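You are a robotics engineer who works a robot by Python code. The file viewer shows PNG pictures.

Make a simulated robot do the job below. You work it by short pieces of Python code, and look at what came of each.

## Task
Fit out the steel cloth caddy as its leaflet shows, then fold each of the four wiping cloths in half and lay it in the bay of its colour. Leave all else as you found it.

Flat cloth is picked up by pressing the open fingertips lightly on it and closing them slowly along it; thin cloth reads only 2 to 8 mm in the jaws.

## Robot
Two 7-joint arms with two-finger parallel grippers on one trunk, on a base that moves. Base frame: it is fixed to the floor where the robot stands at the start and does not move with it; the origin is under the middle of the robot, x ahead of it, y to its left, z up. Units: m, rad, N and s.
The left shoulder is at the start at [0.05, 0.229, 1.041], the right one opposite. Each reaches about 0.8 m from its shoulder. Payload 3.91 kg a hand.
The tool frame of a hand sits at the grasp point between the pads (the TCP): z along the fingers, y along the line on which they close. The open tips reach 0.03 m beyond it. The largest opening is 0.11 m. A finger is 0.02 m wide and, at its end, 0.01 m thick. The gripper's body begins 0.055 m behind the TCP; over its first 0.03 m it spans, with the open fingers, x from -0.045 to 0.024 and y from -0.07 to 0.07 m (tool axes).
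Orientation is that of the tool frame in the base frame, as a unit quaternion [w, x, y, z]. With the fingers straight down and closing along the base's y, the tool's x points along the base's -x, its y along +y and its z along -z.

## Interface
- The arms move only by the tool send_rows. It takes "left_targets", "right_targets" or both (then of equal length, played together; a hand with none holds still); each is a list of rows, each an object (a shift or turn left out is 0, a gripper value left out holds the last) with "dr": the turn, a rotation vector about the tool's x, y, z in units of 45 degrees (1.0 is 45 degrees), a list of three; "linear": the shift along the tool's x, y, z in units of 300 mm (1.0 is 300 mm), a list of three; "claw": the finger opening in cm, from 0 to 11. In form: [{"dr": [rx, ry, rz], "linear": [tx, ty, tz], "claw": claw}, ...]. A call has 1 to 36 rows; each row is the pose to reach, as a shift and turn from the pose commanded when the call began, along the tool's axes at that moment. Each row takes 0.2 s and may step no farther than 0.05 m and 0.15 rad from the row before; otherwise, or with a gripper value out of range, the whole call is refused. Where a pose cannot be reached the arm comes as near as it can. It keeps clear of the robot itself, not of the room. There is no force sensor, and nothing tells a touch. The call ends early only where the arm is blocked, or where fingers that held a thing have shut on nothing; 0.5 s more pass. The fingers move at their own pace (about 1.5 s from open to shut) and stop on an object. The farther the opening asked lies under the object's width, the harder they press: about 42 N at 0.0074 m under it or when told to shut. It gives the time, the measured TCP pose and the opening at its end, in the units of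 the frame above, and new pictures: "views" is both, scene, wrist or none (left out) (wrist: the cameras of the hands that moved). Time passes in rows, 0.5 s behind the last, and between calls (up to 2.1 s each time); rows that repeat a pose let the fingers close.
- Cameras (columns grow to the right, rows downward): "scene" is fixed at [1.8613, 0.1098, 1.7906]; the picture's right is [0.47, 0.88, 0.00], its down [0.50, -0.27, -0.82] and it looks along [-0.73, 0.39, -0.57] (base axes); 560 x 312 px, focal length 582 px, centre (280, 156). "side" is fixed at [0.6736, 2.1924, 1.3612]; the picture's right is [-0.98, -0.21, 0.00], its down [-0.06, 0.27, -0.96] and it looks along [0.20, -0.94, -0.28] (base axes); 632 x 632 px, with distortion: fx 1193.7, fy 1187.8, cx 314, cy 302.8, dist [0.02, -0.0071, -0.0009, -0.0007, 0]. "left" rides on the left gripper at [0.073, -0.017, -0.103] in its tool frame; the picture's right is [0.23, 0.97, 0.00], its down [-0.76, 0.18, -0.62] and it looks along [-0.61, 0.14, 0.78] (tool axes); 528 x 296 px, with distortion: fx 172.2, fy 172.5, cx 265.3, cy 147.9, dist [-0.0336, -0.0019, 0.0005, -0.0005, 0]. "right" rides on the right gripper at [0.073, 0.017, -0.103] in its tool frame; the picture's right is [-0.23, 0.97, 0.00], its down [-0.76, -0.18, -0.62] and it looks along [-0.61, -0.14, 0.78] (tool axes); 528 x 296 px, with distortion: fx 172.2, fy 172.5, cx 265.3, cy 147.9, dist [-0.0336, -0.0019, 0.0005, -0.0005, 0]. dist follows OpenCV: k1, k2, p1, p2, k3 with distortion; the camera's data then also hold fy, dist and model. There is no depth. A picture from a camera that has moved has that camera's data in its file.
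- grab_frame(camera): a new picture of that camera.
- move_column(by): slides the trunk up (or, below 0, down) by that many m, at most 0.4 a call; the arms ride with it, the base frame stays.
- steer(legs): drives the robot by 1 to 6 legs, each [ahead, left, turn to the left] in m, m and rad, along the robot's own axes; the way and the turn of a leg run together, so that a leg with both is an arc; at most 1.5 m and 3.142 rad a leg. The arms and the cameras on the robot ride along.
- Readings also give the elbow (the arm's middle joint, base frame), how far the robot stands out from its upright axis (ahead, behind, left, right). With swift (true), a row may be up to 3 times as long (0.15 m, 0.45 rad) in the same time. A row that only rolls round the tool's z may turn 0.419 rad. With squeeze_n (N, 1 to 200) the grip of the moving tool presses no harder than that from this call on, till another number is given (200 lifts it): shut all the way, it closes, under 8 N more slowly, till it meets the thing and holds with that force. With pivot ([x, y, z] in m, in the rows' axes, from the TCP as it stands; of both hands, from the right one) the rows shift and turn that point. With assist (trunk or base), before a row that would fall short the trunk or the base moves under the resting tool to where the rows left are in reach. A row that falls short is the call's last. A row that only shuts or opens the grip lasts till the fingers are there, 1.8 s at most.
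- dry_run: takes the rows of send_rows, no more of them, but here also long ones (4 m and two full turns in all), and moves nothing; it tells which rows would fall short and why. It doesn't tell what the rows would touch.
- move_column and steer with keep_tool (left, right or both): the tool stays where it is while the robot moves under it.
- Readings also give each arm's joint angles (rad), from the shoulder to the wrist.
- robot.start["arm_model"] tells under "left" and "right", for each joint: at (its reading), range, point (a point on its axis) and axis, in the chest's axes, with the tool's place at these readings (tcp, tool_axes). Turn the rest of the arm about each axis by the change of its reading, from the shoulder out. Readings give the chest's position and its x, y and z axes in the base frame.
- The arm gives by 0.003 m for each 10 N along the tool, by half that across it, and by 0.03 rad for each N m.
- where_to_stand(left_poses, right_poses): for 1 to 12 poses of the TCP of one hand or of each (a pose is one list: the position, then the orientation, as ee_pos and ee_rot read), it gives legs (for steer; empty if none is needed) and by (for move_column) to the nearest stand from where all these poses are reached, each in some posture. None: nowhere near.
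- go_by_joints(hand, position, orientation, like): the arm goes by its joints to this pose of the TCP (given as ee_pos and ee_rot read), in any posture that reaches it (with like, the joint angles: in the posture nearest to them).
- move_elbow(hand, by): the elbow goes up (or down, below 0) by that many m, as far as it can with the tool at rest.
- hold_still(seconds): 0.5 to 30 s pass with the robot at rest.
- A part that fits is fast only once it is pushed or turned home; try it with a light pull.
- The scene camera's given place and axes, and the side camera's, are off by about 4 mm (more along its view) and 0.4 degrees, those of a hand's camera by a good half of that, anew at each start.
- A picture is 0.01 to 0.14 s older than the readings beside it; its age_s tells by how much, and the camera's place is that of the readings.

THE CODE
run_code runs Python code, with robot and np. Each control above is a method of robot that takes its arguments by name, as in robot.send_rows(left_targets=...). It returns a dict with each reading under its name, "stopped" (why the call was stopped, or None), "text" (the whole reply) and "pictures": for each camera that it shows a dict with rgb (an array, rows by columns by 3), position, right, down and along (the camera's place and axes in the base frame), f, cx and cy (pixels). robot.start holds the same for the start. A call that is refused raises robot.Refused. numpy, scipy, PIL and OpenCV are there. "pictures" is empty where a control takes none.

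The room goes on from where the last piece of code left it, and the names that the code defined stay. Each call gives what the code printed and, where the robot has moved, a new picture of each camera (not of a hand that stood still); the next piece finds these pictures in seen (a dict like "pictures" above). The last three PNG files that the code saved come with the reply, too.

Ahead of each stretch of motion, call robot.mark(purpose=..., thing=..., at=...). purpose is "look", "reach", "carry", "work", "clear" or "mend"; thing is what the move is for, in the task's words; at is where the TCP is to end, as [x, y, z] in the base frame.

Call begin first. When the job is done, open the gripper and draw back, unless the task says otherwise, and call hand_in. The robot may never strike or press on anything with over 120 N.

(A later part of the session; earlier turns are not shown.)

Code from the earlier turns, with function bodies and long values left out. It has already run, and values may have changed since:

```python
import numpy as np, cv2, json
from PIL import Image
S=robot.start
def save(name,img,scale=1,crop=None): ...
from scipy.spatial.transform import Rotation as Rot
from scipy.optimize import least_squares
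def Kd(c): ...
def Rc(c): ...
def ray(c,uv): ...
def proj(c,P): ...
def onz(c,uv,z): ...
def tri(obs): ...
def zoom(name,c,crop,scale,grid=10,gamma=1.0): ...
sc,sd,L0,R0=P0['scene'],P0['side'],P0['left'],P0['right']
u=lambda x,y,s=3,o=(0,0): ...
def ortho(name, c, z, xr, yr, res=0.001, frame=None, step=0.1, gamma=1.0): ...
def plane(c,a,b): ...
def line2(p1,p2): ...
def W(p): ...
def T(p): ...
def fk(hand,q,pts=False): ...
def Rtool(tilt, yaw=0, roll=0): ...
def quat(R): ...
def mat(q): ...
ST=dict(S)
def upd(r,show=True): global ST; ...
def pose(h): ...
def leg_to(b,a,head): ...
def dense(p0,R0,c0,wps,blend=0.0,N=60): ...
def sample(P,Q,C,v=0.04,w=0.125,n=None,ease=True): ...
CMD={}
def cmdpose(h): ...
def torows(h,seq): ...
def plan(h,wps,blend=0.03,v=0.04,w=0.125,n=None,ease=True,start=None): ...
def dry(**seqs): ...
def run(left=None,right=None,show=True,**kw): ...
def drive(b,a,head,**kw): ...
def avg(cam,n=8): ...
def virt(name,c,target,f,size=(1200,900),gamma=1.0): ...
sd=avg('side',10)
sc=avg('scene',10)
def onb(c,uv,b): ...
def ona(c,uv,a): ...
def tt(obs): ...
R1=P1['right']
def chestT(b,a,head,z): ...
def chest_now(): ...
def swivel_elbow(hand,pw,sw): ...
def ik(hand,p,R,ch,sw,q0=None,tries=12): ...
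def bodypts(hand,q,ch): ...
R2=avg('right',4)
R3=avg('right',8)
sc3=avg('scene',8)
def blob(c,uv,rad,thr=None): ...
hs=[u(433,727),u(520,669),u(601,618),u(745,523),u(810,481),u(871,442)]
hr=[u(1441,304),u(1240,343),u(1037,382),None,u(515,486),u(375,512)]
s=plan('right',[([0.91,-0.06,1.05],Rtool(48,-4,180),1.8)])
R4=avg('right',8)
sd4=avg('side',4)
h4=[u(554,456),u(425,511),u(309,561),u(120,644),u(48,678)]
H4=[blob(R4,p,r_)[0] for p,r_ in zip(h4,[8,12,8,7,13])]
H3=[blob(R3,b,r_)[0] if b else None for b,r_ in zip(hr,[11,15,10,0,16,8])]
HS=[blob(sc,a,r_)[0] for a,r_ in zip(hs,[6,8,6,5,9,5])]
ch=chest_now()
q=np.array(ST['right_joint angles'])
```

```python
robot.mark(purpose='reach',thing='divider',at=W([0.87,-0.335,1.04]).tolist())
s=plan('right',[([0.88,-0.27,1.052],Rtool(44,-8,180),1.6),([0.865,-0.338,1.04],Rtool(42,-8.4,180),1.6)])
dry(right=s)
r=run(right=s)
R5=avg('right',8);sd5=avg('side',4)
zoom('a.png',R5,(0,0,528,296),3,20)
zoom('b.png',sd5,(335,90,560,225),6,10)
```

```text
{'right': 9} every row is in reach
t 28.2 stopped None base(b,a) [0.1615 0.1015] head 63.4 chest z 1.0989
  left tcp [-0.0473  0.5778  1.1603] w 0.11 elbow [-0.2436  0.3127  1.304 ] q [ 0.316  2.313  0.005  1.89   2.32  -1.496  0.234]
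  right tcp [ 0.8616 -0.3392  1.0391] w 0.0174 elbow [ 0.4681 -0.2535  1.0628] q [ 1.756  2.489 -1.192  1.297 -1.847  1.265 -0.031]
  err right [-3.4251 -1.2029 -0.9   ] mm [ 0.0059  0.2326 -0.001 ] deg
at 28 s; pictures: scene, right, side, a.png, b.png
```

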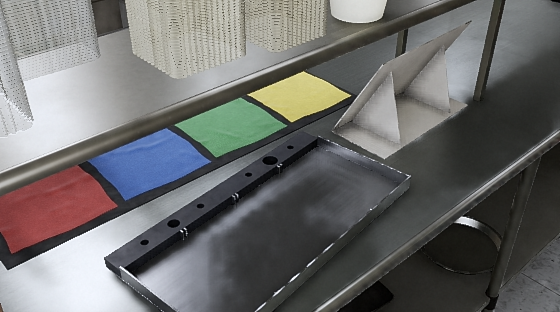

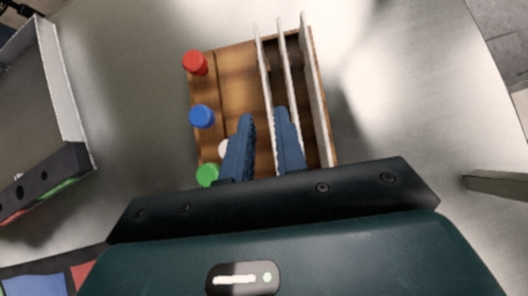

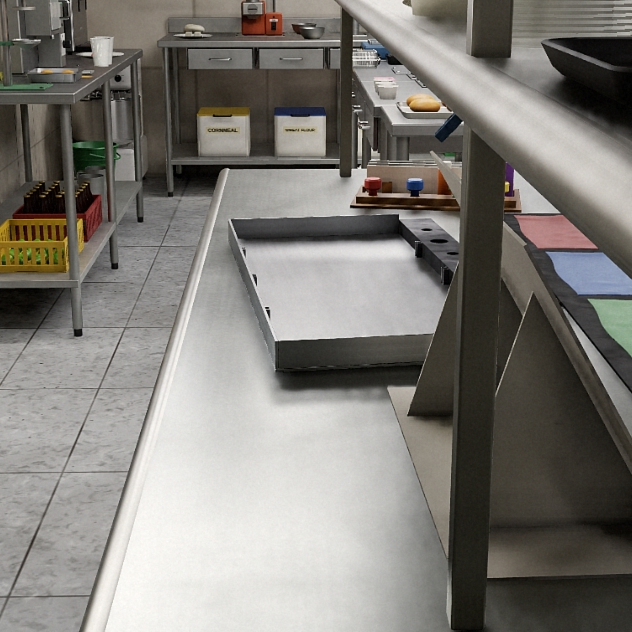

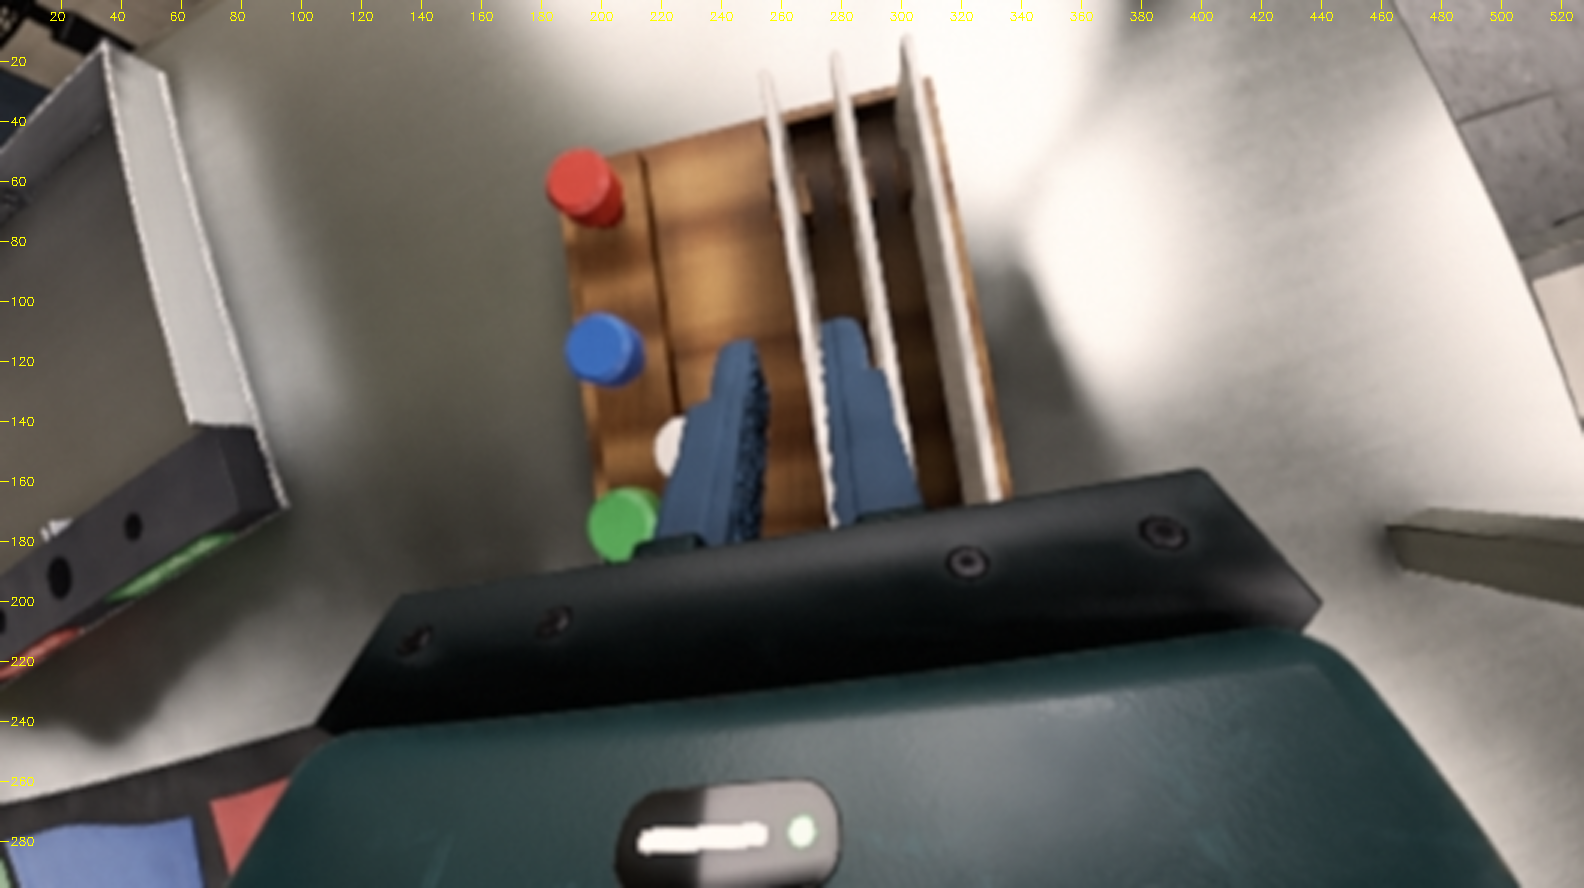

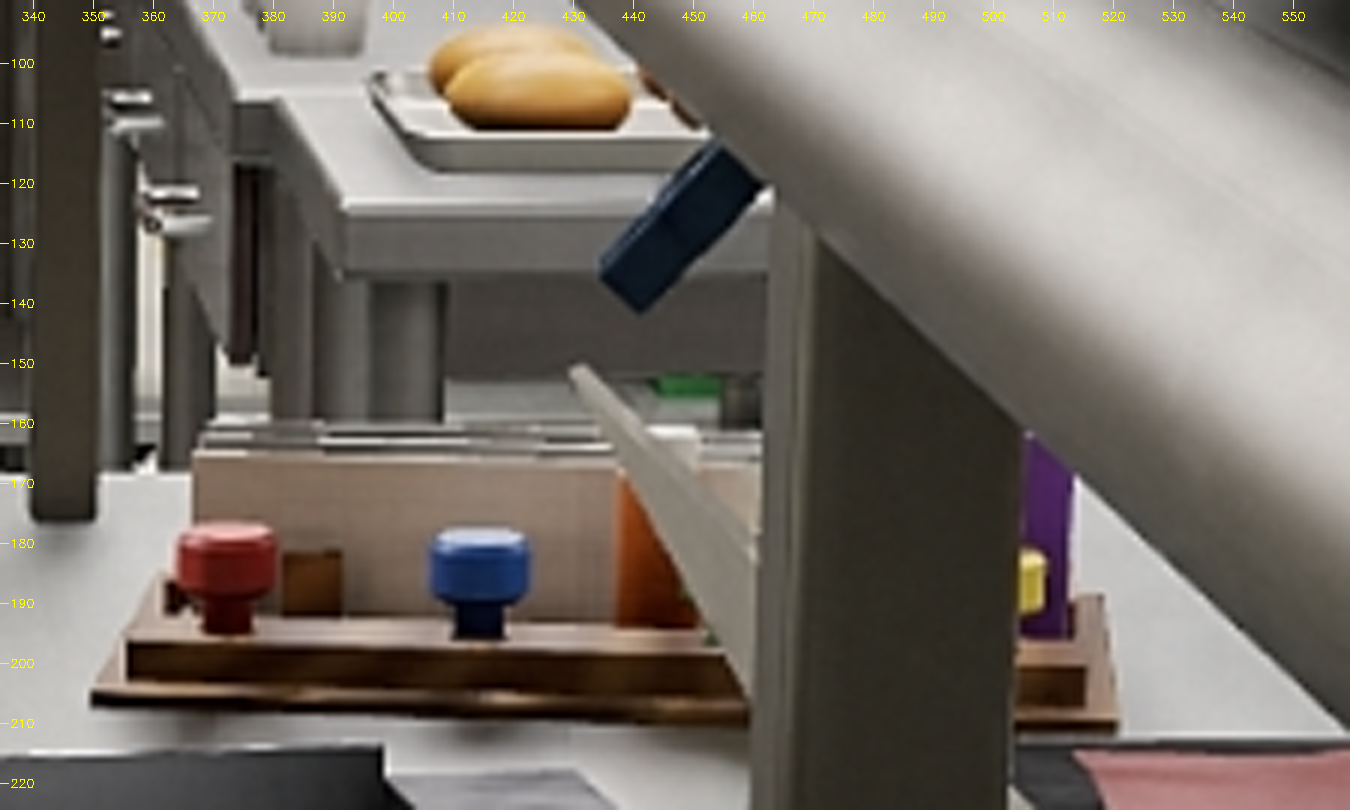

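```python
def toolof(c):
    # tool pose from told camera pose (right hand)
    return np.array(c['position'])-(Rc(c).T@RCT)@CT, Rc(c).T@RCT
p,R=pose('right');print((R5['position']-p)@R, Rc(R5)@R)
p_,R_=fk('right',S['right_joint angles']);print(Rc(R0)@R_, (R0['position']-np.array(S['right_ee_pos']))@R_)
CT=np.array([0.073,0.017,-0.103])
U,_,Vt=np.linalg.svd(Rc(R5)@R+Rc(R0)@R_);RCT=U@Vt;print(RCT)
def overlay(name,c,pts,crop,scale,gamma=1.0,lines=(),grid=10):
    zoom(name,c,crop,scale,grid,gamma);im=np.array(Image.open(name))
    f=lambda q:(int(round((q[0]-crop[0]+.5)*scale-.5)),int(round((q[1]-crop[1]+.5)*scale-.5)))
    if len(pts):
        for q in proj(c,pts): cv2.drawMarker(im,f(q),(255,0,255),cv2.MARKER_CROSS,9,1)
    for l in lines:
        col=l[2] if len(l)>2 else (0,255,0)
        qs=proj(c,np.linspace(l[0],l[1],25))
        for q in qs: cv2.circle(im,f(q),1,col,-1)
    Image.fromarray(im).save(name)
def tips(c,w):
    p,R=toolof(c);return [p+R@[x,s*(w/2+t),0.03] for x in(-.01,.01) for s in(-1,1) for t in(0,.01)]
overlay('a.png',R5,tips(R5,0.0174),(205,90,315,190),10)
overlay('b.png',R2,tips(R2,0.11),(160,80,380,180),7)
overlay('c.png',R5,[],(170,0,350,190),7)
for n,a,b in [('red',(1243,112),(575,181)),('blue',(1288,284),(598,346)),('d1',(1468,32),(765,71)),('d2',(1529,32),(836,52)),('d3',(1580,34),(906,35)),('green',(1331,483),(621,526)),('orange',(1514,392),(685,446)),('h0',(554,456),(133,526)),('h1',(425,511),(59,577))]:
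    print(n,tt([(R4,u(*a)),(R5,u(*b))]))
```

```text
[ 0.0727  0.0168 -0.1033] [[-0.225   0.9743  0.0006]
 [-0.7617 -0.1756 -0.6236]
 [-0.6075 -0.1407  0.7817]]
[[-0.2236  0.9747 -0.0007]
 [-0.7621 -0.1753 -0.6232]
 [-0.6076 -0.1388  0.7821]] [ 0.0738  0.0171 -0.1024]
[[-0.2243  0.9745 -0.0001]
 [-0.762  -0.1754 -0.6234]
 [-0.6076 -0.1398  0.7819]]
red (array([ 1.0114, -0.2662,  0.9544]), [0.0003, 0.0003])
blue (array([ 0.9338, -0.2547,  0.9535]), [0.0, 0.0])
d1 (array([ 1.0174, -0.3635,  0.9624]), [0.0006, 0.0006])
d2 (array([ 1.0127, -0.3936,  0.9619]), [0.0004, 0.0004])
d3 (array([ 1.0078, -0.4222,  0.9625]), [0.0008, 0.0008])
green (array([ 0.8548, -0.2416,  0.9533]), [0.0004, 0.0004])
orange (array([ 0.8731, -0.2895,  0.981 ]), [0.0008, 0.0008])
h0 (array([0.9487, 0.0807, 0.9335]), [0.0002, 0.0002])
h1 (array([0.9378, 0.1605, 0.9344]), [0.0003, 0.0003])
at 28 s; pictures: a.png, b.png, c.png
```

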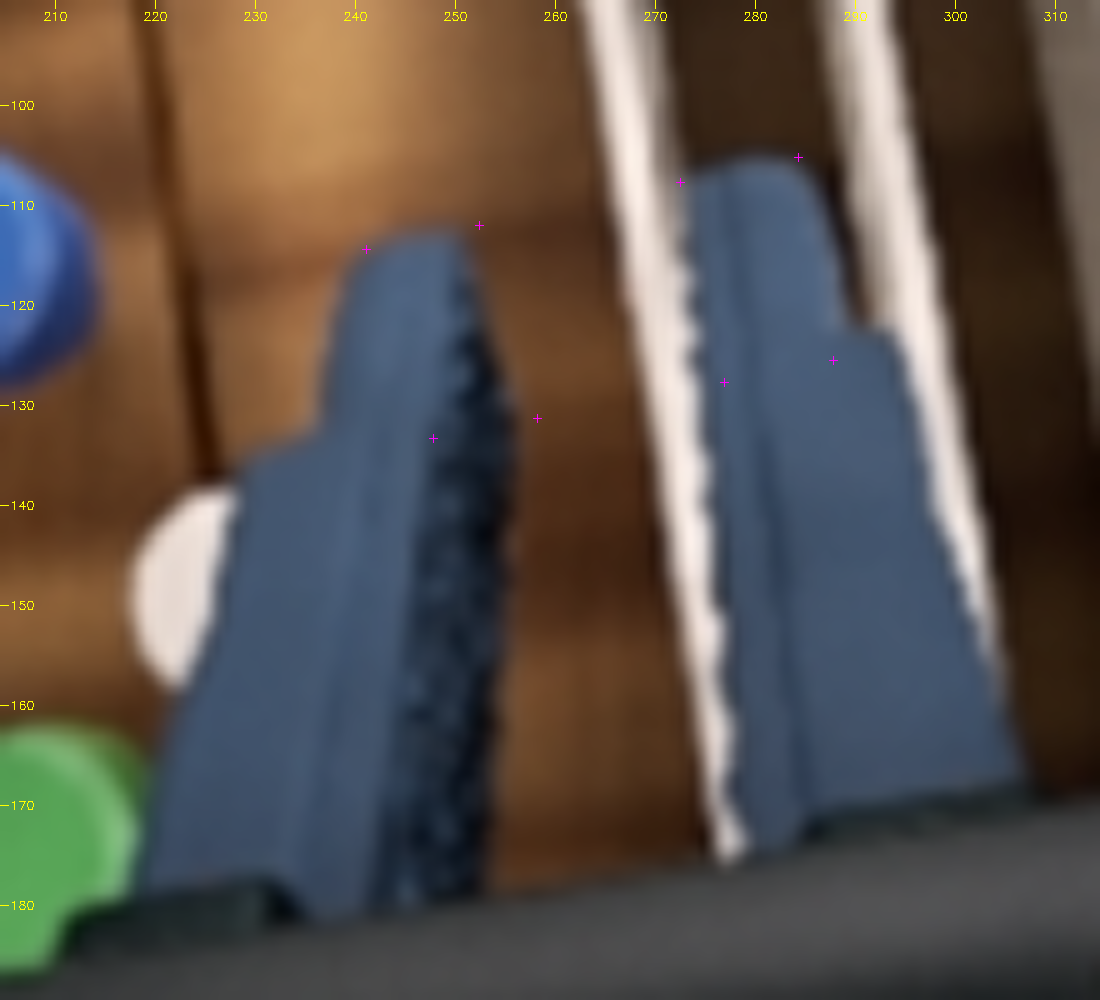

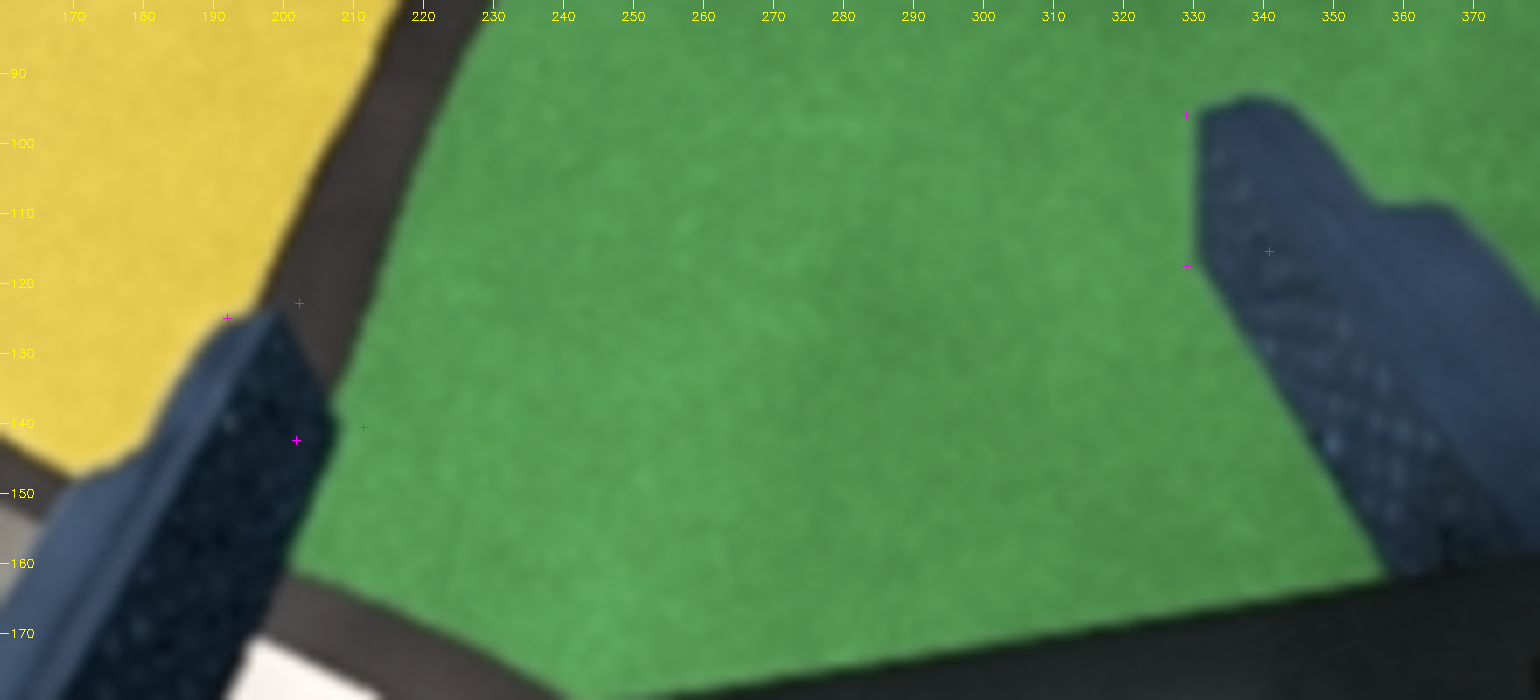

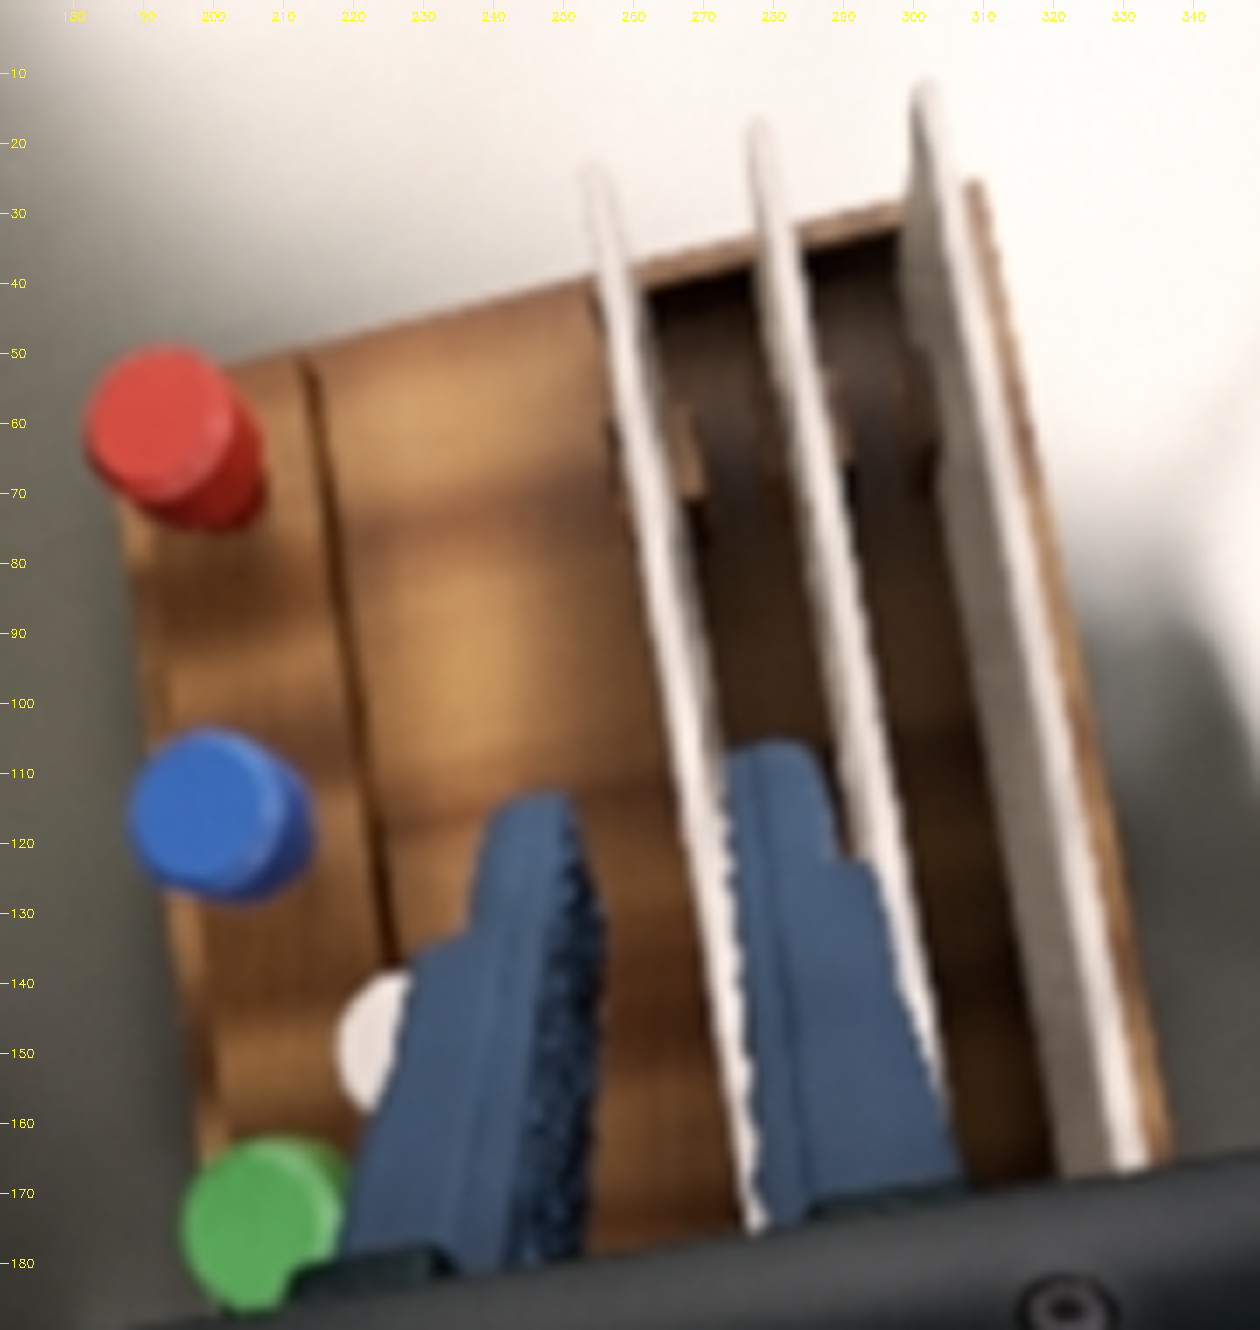

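```python
def adj(c,x):
    # x: shift in camera axes (3), rotvec in camera axes (3)
    d=dict(c);Rm=Rc(c);U,_,Vt=np.linalg.svd(Rm);Rm=U@Vt
    d['position']=np.array(c['position'])+Rm.T@x[:3];R2_=Rot.from_rotvec(x[3:6]).as_matrix().T@Rm
    d['right'],d['down'],d['along']=R2_;return d
VIEWS={'R0':R0,'R1':R1,'R2':R2,'R3':R3,'R4':R4,'R5':R5}
OBS=[]
for i in range(6):
    OBS.append(('h%d'%i,'sc',HS[i],.3))
    if H3[i] is not None: OBS.append(('h%d'%i,'R3',H3[i],.3))
    if i<5: OBS.append(('h%d'%i,'R4',H4[i],.3))
OBS+=[('h0','R5',blob(R5,u(133,526),7)[0],.4),('h1','R5',blob(R5,u(59,577),10)[0],.4)]
OBS+=[('h0','sd',(426.1,229.2),.4),('h1','sd',(438.5,240.4),.4),('h2','sd',(452.3,252.9),.5)]
OBS+=[('red','sd',(372.5,178),.5),('blue','sd',(414.7,178.8),.5),('orange','sd',(444.5,161.5),1),('red','R4',u(1243,112),.6),('blue','R4',u(1288,284),.6),('green','R4',u(1331,483),.6),('orange','R4',u(1514,392),.6),
 ('red','R5',(190.8,59.7),.6),('blue','R5',(197.7,115),.6),('green','R5',(205.6,175),.6),('red','R1',(83,256),1),('blue','R1',(67.5,247),1),('green','R1',(50,236.5),1)]
for n,a,b,c_ in [('d1',(366.5,165),u(1468,32),(254.3,22.5)),('d2',(367.7,162.5),u(1529,32),(278,16.5)),('d3',(369,160),u(1580,34),(301.8,11))]:
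    OBS+=[(n,'sd',a,.6),(n,'R4',b,.7),(n,'R5',c_,.7)]
OBS+=[('wallR','sd',(398.3,213.6),.5),('wallR','R4',u(675,340),.8),('wallR','R5',u(252,425),.8),('wallR','sc',u(361,801),.7)]
OBS+=[('cornFR','sd',(227.5,218.5),.7),('cornFR','R5',u(163,73),1.0)] if False else []
OBS+=[('cornFL','sd',(274.7,340.7),.6),('cornFL','sc',u(1232,527),.6),('cornFL','R3',u(251,46),.8)]
OBS+=[('gFL','sc',u(862,378),.6),('gFL','R2',(261,25),1),('gFR','sc',u(648,472),.6),('gFR','R2',(411,86),1),('bFL','sc',u(633,485),.6),('bFL','R2',(427,88),1),('bFL','sd',u(1112,697,4,(300,120)),.7),('gFR','sd',u(1150,716,4,(300,120)),.7),('gFL','R3',u(271,719),1),('yFR','R3',u(243,729),1),('yFR','sc',u(876,367),.6),('yFR','R2',(247,24),1)]
FING=[([.01,-.055,.03],(198.8,123.5)),([-.01,-.055,.03],(208,140)),([.01,.055,.03],(330.6,95.6)),([-.01,.055,.03],(330.4,117)),([.01,-.009,.03],(250.5,112.5)),([-.01,-.009,.03],(256.2,131)),([.01,.009,.03],(272.8,107.5))]
camT=dict(R5);camT['position']=CT;camT['right'],camT['down'],camT['along']=RCT
def BA(verbose=True):
    names=sorted({o[0] for o in OBS});vs=[v for v in VIEWS if any(o[1]==v for o in OBS)]
    cams0={'sc':sc,'sd':sd,**VIEWS}
    X0=np.array([tri([(cams0[o[1]],o[2]) for o in OBS if o[0]==n])[0] for n in names])
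    def unpack(x):
        cams={'sc':adj(sc,x[6:12]),'sd':adj(sd,x[12:18])}
        for i,v in enumerate(vs): cams[v]=adj(adj(VIEWS[v],x[19+6*i:25+6*i]),x[:6])
        return cams,x[19+6*len(vs):].reshape(-1,3)
    def f(x):
        cams,X=unpack(x);r=[]
        for v in cams:
            oo=[o for o in OBS if o[1]==v]
            r.append(((proj(cams[v],X[[names.index(o[0]) for o in oo]])-np.array([o[2] for o in oo]))/np.array([o[3] for o in oo])[:,None]).ravel())
        Pf=np.array([a for a,b in FING]);Pf[:,1]+=np.sign(Pf[:,1])*x[18]
        r.append(((proj(adj(camT,x[:6]),Pf)-np.array([b for a,b in FING]))/0.5).ravel())
        r+=[x[:6]/[.002,.002,.004,.004,.004,.004],x[6:12]/[.004,.004,.008,.007,.007,.007],x[12:18]/[.004,.004,.008,.007,.007,.007],[x[18]/0.0007]]
        r.append(x[19:19+6*len(vs)]/np.tile([.002]*3+[.004]*3,len(vs)))
        return np.concatenate(r)
    res=least_squares(f,np.r_[np.zeros(19+6*len(vs)),X0.ravel()],loss='soft_l1',f_scale=1.5,x_scale=0.003)
    x=res.x;cams,X=unpack(x)
    if verbose:
        print('cost',res.cost,'hand',x[:6],'\nsc',x[6:12],'\nsd',x[12:18],x[18])
        for i,v in enumerate(vs): print(v,T(cams[v]['position']-adj(VIEWS[v],x[:6])['position'])*1000,np.degrees(T(Rc(VIEWS[v]).T@x[22+6*i:25+6*i])))
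        for n,p in zip(names,X): print(n,T(p),[(o[1],round(float(np.linalg.norm(proj(cams[o[1]],p)[0]-o[2])),1)) for o in OBS if o[0]==n])
        print('fing',(proj(adj(camT,x[:6]),np.array([a for a,b in FING]))-np.array([b for a,b in FING])).round(1).tolist())
    return x,cams,{n:T(p) for n,p in zip(names,X)}
XB,CAMS,LM=BA()
```

```text
cost 47.40823074203141 hand [ 0.0007 -0.0009  0.0038 -0.002   0.0014 -0.0023] 
sc [ 0.0001 -0.0004 -0.0013  0.0008  0.0045 -0.0005] 
sd [-0.0042 -0.0021  0.0024 -0.0021 -0.0043 -0.0018] 0.0005702218929441099
R1 [-0.0152 -0.111   0.3595] [-0.0729 -0.031  -0.0126]
R2 [-1.0723 -0.3504 -0.7658] [-0.0365  0.0941 -0.0015]
R3 [-0.8172  0.3    -0.5957] [-0.0195  0.0707  0.0145]
R4 [ 0.0845  0.7022 -0.2794] [0.0083 0.0176 0.0961]
R5 [ 0.8833 -0.2896  0.6901] [-0.0401 -0.1146  0.0022]
bFL [0.77   0.3865 0.9055] [('sc', 0.2), ('R2', 0.3), ('sd', 0.2)]
blue [ 0.9355 -0.2539  0.9504] [('sd', 0.1), ('R4', 0.2), ('R5', 0.3), ('R1', 0.2)]
cornFL [1.1864 0.6932 0.94  ] [('sd', 0.1), ('sc', 0.0), ('R3', 0.2)]
d1 [ 1.0204 -0.364   0.9581] [('sd', 0.2), ('R4', 0.0), ('R5', 0.1)]
d2 [ 1.0159 -0.3942  0.9576] [('sd', 0.1), ('R4', 0.2), ('R5', 0.1)]
d3 [ 1.0112 -0.4236  0.9576] [('sd', 0.2), ('R4', 0.3), ('R5', 0.4)]
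gFL [0.7687 0.6617 0.9057] [('sc', 0.2), ('R2', 0.1), ('R3', 0.2)]
gFR [0.7624 0.4088 0.9054] [('sc', 0.3), ('R2', 0.5), ('sd', 0.3)]
green [ 0.8566 -0.2413  0.9501] [('R4', 0.2), ('R5', 0.2), ('R1', 0.2)]
h0 [0.9491 0.081  0.9291] [('sc', 0.1), ('R3', 0.0), ('R4', 0.0), ('R5', 0.1), ('sd', 0.2)]
h1 [0.9383 0.1617 0.9291] [('sc', 0.0), ('R3', 0.1), ('R4', 0.1), ('R5', 0.1), ('sd', 0.1)]
h2 [0.9274 0.2426 0.9294] [('sc', 0.0), ('R3', 0.1), ('R4', 0.0), ('sd', 0.2)]
h3 [0.9058 0.4045 0.9294] [('sc', 0.0), ('R4', 0.0)]
h4 [0.8952 0.4857 0.9291] [('sc', 0.1), ('R3', 0.0), ('R4', 0.1)]
h5 [0.8845 0.5662 0.9303] [('sc', 0.0), ('R3', 0.0)]
orange [ 0.8743 -0.2896  0.977 ] [('sd', 0.6), ('R4', 0.1)]
red [ 1.0141 -0.266   0.95  ] [('sd', 0.2), ('R4', 0.3), ('R5', 0.2), ('R1', 0.1)]
wallR [0.9878 0.0019 0.9369] [('sd', 0.6), ('R4', 0.7), ('R5', 19.4), ('sc', 0.4)]
yFR [0.7622 0.6853 0.9054] [('R3', 0.6), ('sc', 0.1), ('R2', 0.3)]
fing [[0.8, -0.8], [1.2, 0.8], [-0.8, -0.1], [-0.6, 0.7], [0.2, -0.7], [0.6, 0.6], [-0.8, -0.2]]
at 28 s; pictures: none, as the robot has not moved
```

```python
OBS=[o for o in OBS if not(o[0]=='wallR' and o[1]=='R5')]
XB,CAMS,LM=BA(False)
def cal(c): return adj(c,XB[:6])
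def hand(n=8): return cal(avg('right',n))
def scene(n=8): return adj(avg('scene',n),XB[6:12])
def side(n=8): return adj(avg('side',n),XB[12:18])
C5=cal(R5)
for n,pts in [('d1',[(254.3,23),(259,55),(263.5,85),(267.5,110)]),('d2',[(278,17),(284.5,55),(290,90),(294,113)]),('d3',[(301.8,11.5),(311.5,60),(320.5,110),(330.5,163)])]:
    P=np.array([T(onz(C5,p,0.958)) for p in pts]);k=np.polyfit(P[:,0],P[:,1],1);print(n,P[0],P[-1],np.degrees(np.arctan(k[0])))
RY=-8.9;ru=np.array([np.cos(np.radians(RY)),np.sin(np.radians(RY)),0]);rv=np.array([-ru[1],ru[0],0])
DF={n:T(onz(C5,p,0.958)) for n,p in [('d1',(254.3,22.5)),('d2',(278,16.5)),('d3',(301.8,11))]}
overlay('a.png',C5,[],(230,0,350,190),7,lines=[(W(DF[n]),W(DF[n]-0.28*ru)) for n in DF])
g=DF['d3']-0.155*ru;print(g)
ch=chest_now();q=np.array(ST['right_joint angles'])
for sw in (50,70): print(sw,ik('right',W(g),Rtool(42,RY,180),ch,sw,q0=q))
```

```text
d1 [ 1.0178 -0.3634  0.958 ] [ 0.9055 -0.3444  0.958 ] -9.611685964476411
d2 [ 1.0128 -0.3934  0.958 ] [ 0.8913 -0.3728  0.958 ] -9.65108961012616
d3 [ 1.0075 -0.4224  0.958 ] [ 0.8234 -0.3932  0.958 ] -9.046280021596566
[ 0.855  -0.3986  0.958 ]
50 ([array([ 1.9986,  2.4746, -1.2203,  1.084 , -1.9768,  1.2119, -0.3035])], array([ 0.4796, -0.238 ,  1.009 ]), np.float64(0.543226856055239))
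70 ([array([ 1.7853,  2.521 , -1.3935,  1.084 , -1.7018,  1.0361, -0.25  ])], array([ 0.4606, -0.2532,  1.0511]), np.float64(0.543226856055239))
at 28 s; pictures: a.png
```

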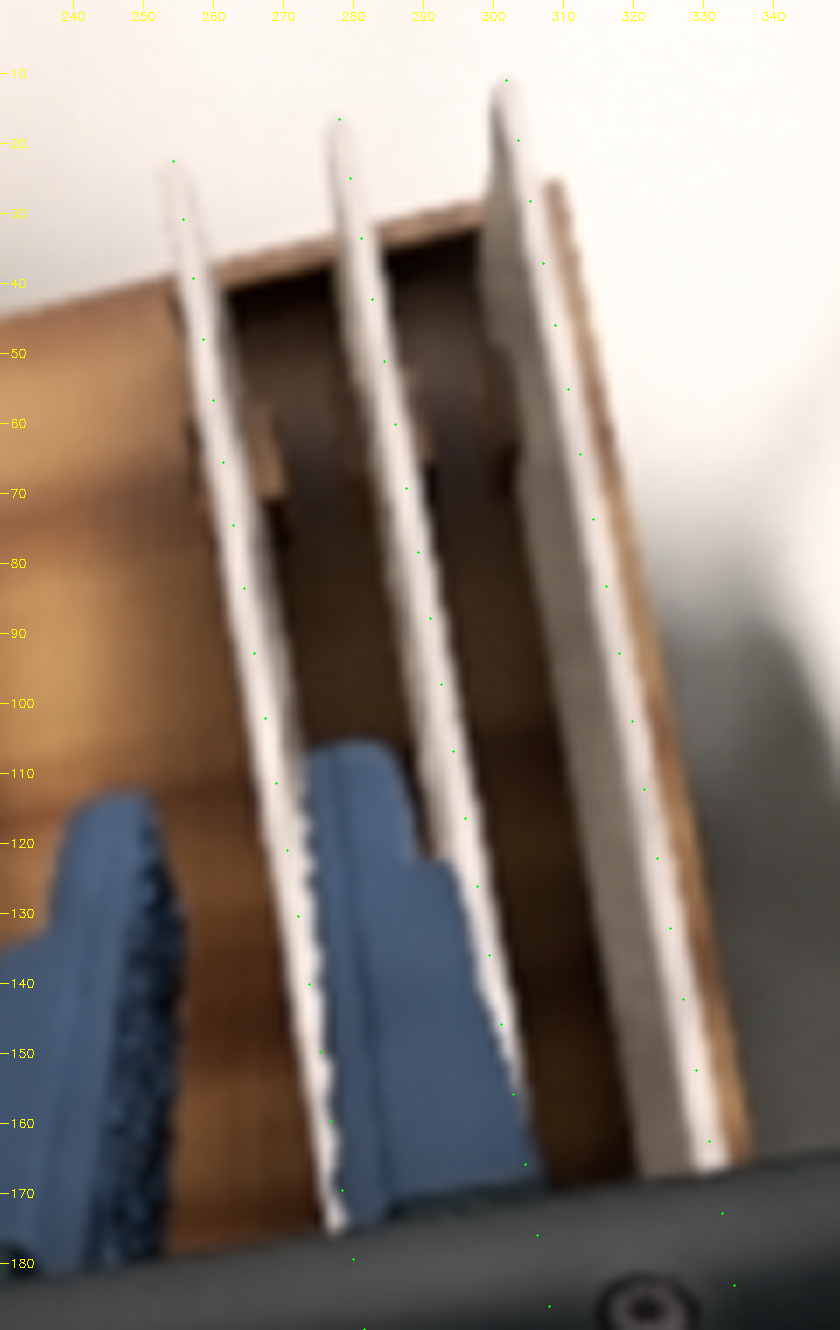

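```python
def sync(h='right'):
    c=robot.grab_frame(camera=h)['pictures'][h]
    p,R=pose(h)
    CMD[h]=(p,R)
CMD.clear()
RY=-9.1;ru=np.array([np.cos(np.radians(RY)),np.sin(np.radians(RY)),0]);rv=np.array([-ru[1],ru[0],0])
g=DF['d3']-0.153*ru;Rg=Rtool(42,RY,180)
robot.mark(purpose='reach',thing='divider',at=W(g).tolist())
s=plan('right',[(g+[0,0,0.055],Rg,1.75),(g,Rg,1.75)],blend=0.016,v=0.025)
dry(right=s)
r=run(right=s)
C6=hand();zoom('a.png',C6,(170,0,350,190),6)
print('far corner',T(onz(C6,(254,20),0.958)))
```

```text
{'right': 6} every row is in reach
t 29.8 stopped None base(b,a) [0.1615 0.1015] head 63.4 chest z 1.1
  left tcp [-0.0472  0.5777  1.1603] w 0.11 elbow [-0.2436  0.3125  1.3051] q [ 0.316  2.311  0.003  1.894  2.318 -1.492  0.236]
  right tcp [ 0.8574 -0.3985  0.9571] w 0.0174 elbow [ 0.4721 -0.2462  1.029 ] q [ 1.899  2.491 -1.304  1.075 -1.857  1.129 -0.267]
  err right [ 0.3535 -0.1619 -0.9   ] mm [-0.0578  0.2872 -0.0698] deg
far corner [ 0.9461 -0.4206  0.958 ]
at 30 s; pictures: scene, right, side, a.png
```

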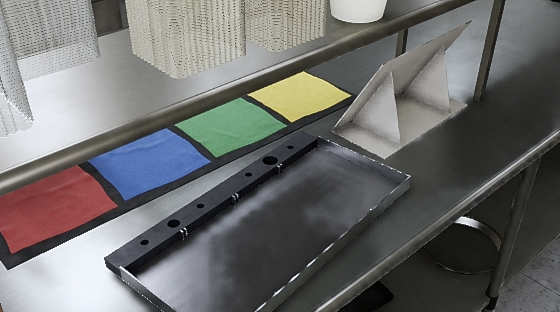

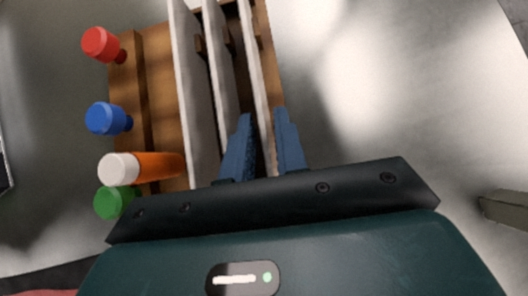

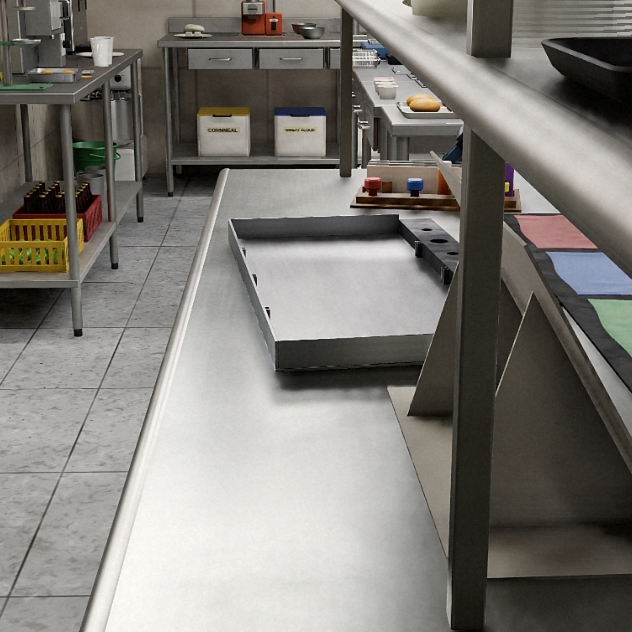

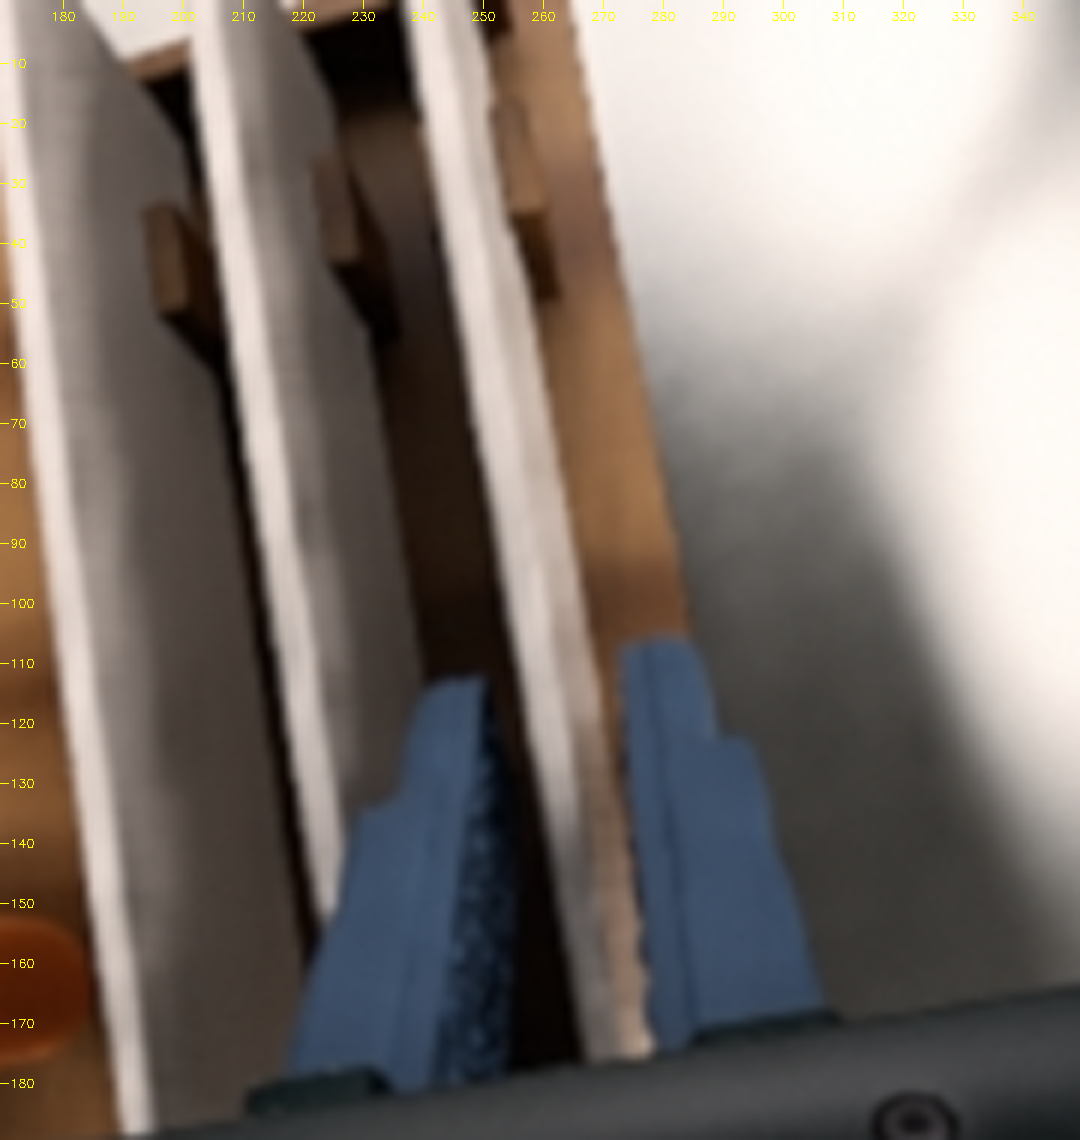

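```python
p,R=pose('right')
for uv in [(240.5,10),(247,50),(255,95),(262,125)]:
    P=onz(C6,uv,0.958);print(T(P),(P-p)@R)
for uv in [(205,10),(211,55),(218,105),(224,145)]:
    P=onz(C6,uv,0.958);print(T(P),(P-p)@R)
VIEWS['R6']=avg('right',8)
zoom('a.png',C6,(60,10,200,230),5)
```

```text
[ 0.9588 -0.4137  0.958 ] [ 0.0771 -0.0012  0.0675]
[ 0.9257 -0.4082  0.958 ] [ 0.0521 -0.0014  0.0452]
[ 0.8908 -0.4028  0.958 ] [ 0.0257 -0.0011  0.0217]
[ 0.8682 -0.4006  0.958 ] [0.0088 0.0003 0.0067]
[ 0.9724 -0.3872  0.958 ] [ 0.084  -0.0295  0.0736]
[ 0.9339 -0.3807  0.958 ] [ 0.0548 -0.0298  0.0476]
[ 0.8942 -0.3741  0.958 ] [ 0.0249 -0.03    0.0209]
[ 0.8641 -0.3692  0.958 ] [ 0.0021 -0.03    0.0006]
at 30 s; pictures: a.png
```

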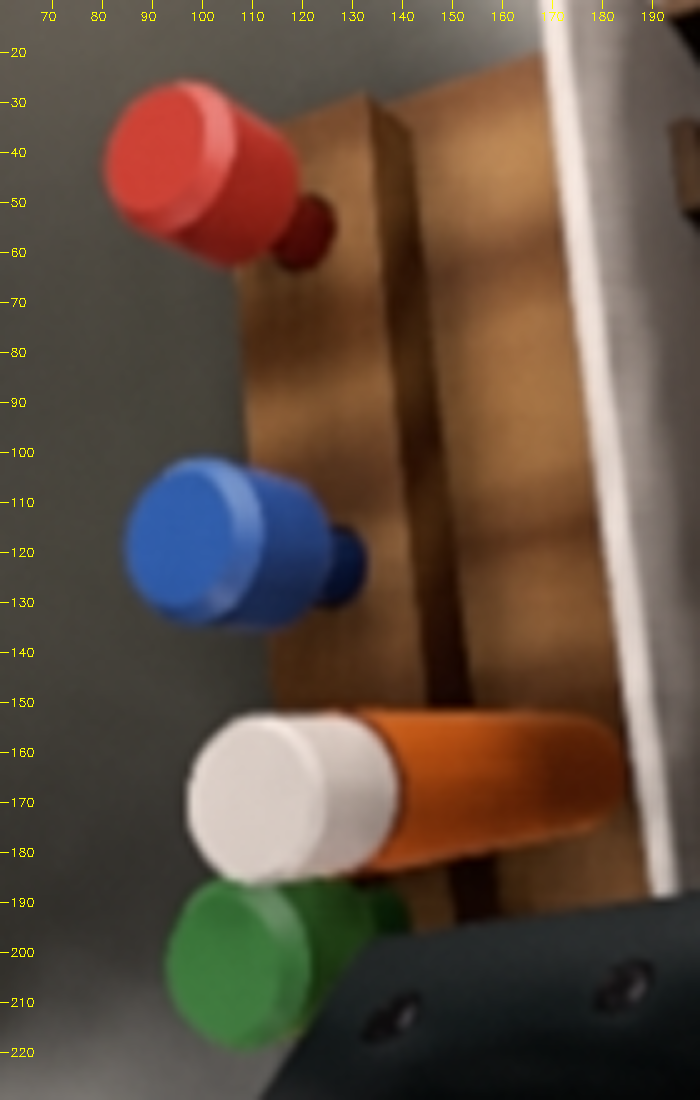

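```python
g2=g+0.008*ru+0.001*rv+[0,0,0.004];Rg=Rtool(46,RY,180)
s=plan('right',[(g2,Rg,1.75)],n=2);s.append((s[-1][0],s[-1][1],0.0))
r=run(right=s)
GP=pose('right');C7=hand()
robot.mark(purpose='carry',thing='divider',at=W(g2+[0,0,0.07]).tolist())
r=run(right=plan('right',[(g2+[0,0,0.07],Rg,0)],v=0.025))
C8=hand();sd8=side(4)
zoom('a.png',C8,(170,0,350,190),6)
zoom('b.png',sd8,(335,90,560,225),6,10)
```

```text
t 31.3 stopped None base(b,a) [0.1615 0.1015] head 63.4 chest z 1.0999
  left tcp [-0.0472  0.5776  1.1603] w 0.11 elbow [-0.2436  0.3125  1.3051] q [ 0.316  2.311  0.003  1.894  2.318 -1.492  0.236]
  right tcp [ 0.8654 -0.3991  0.962 ] w 0.0042 elbow [ 0.4703 -0.2449  1.0218] q [ 1.93   2.499 -1.302  1.093 -1.864  1.066 -0.276]
  err right [ 0.2832 -0.4363  0.    ] mm [-0.1972  0.0946 -0.1804] deg
t 32.7 stopped None base(b,a) [0.1615 0.1015] head 63.4 chest z 1.0999
  left tcp [-0.0471  0.5777  1.1604] w 0.11 elbow [-0.2436  0.3125  1.3051] q [ 0.316  2.311  0.003  1.894  2.318 -1.492  0.236]
  right tcp [ 0.8655 -0.3985  1.0312] w 0.0042 elbow [ 0.4783 -0.2498  1.0591] q [ 1.787  2.454 -1.154  1.068 -1.824  1.175 -0.246]
  err right [ 0.4212  0.1476 -0.8   ] mm [-0.1376  0.0828 -0.0303] deg
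at 33 s; pictures: scene, right, side, a.png, b.png
```

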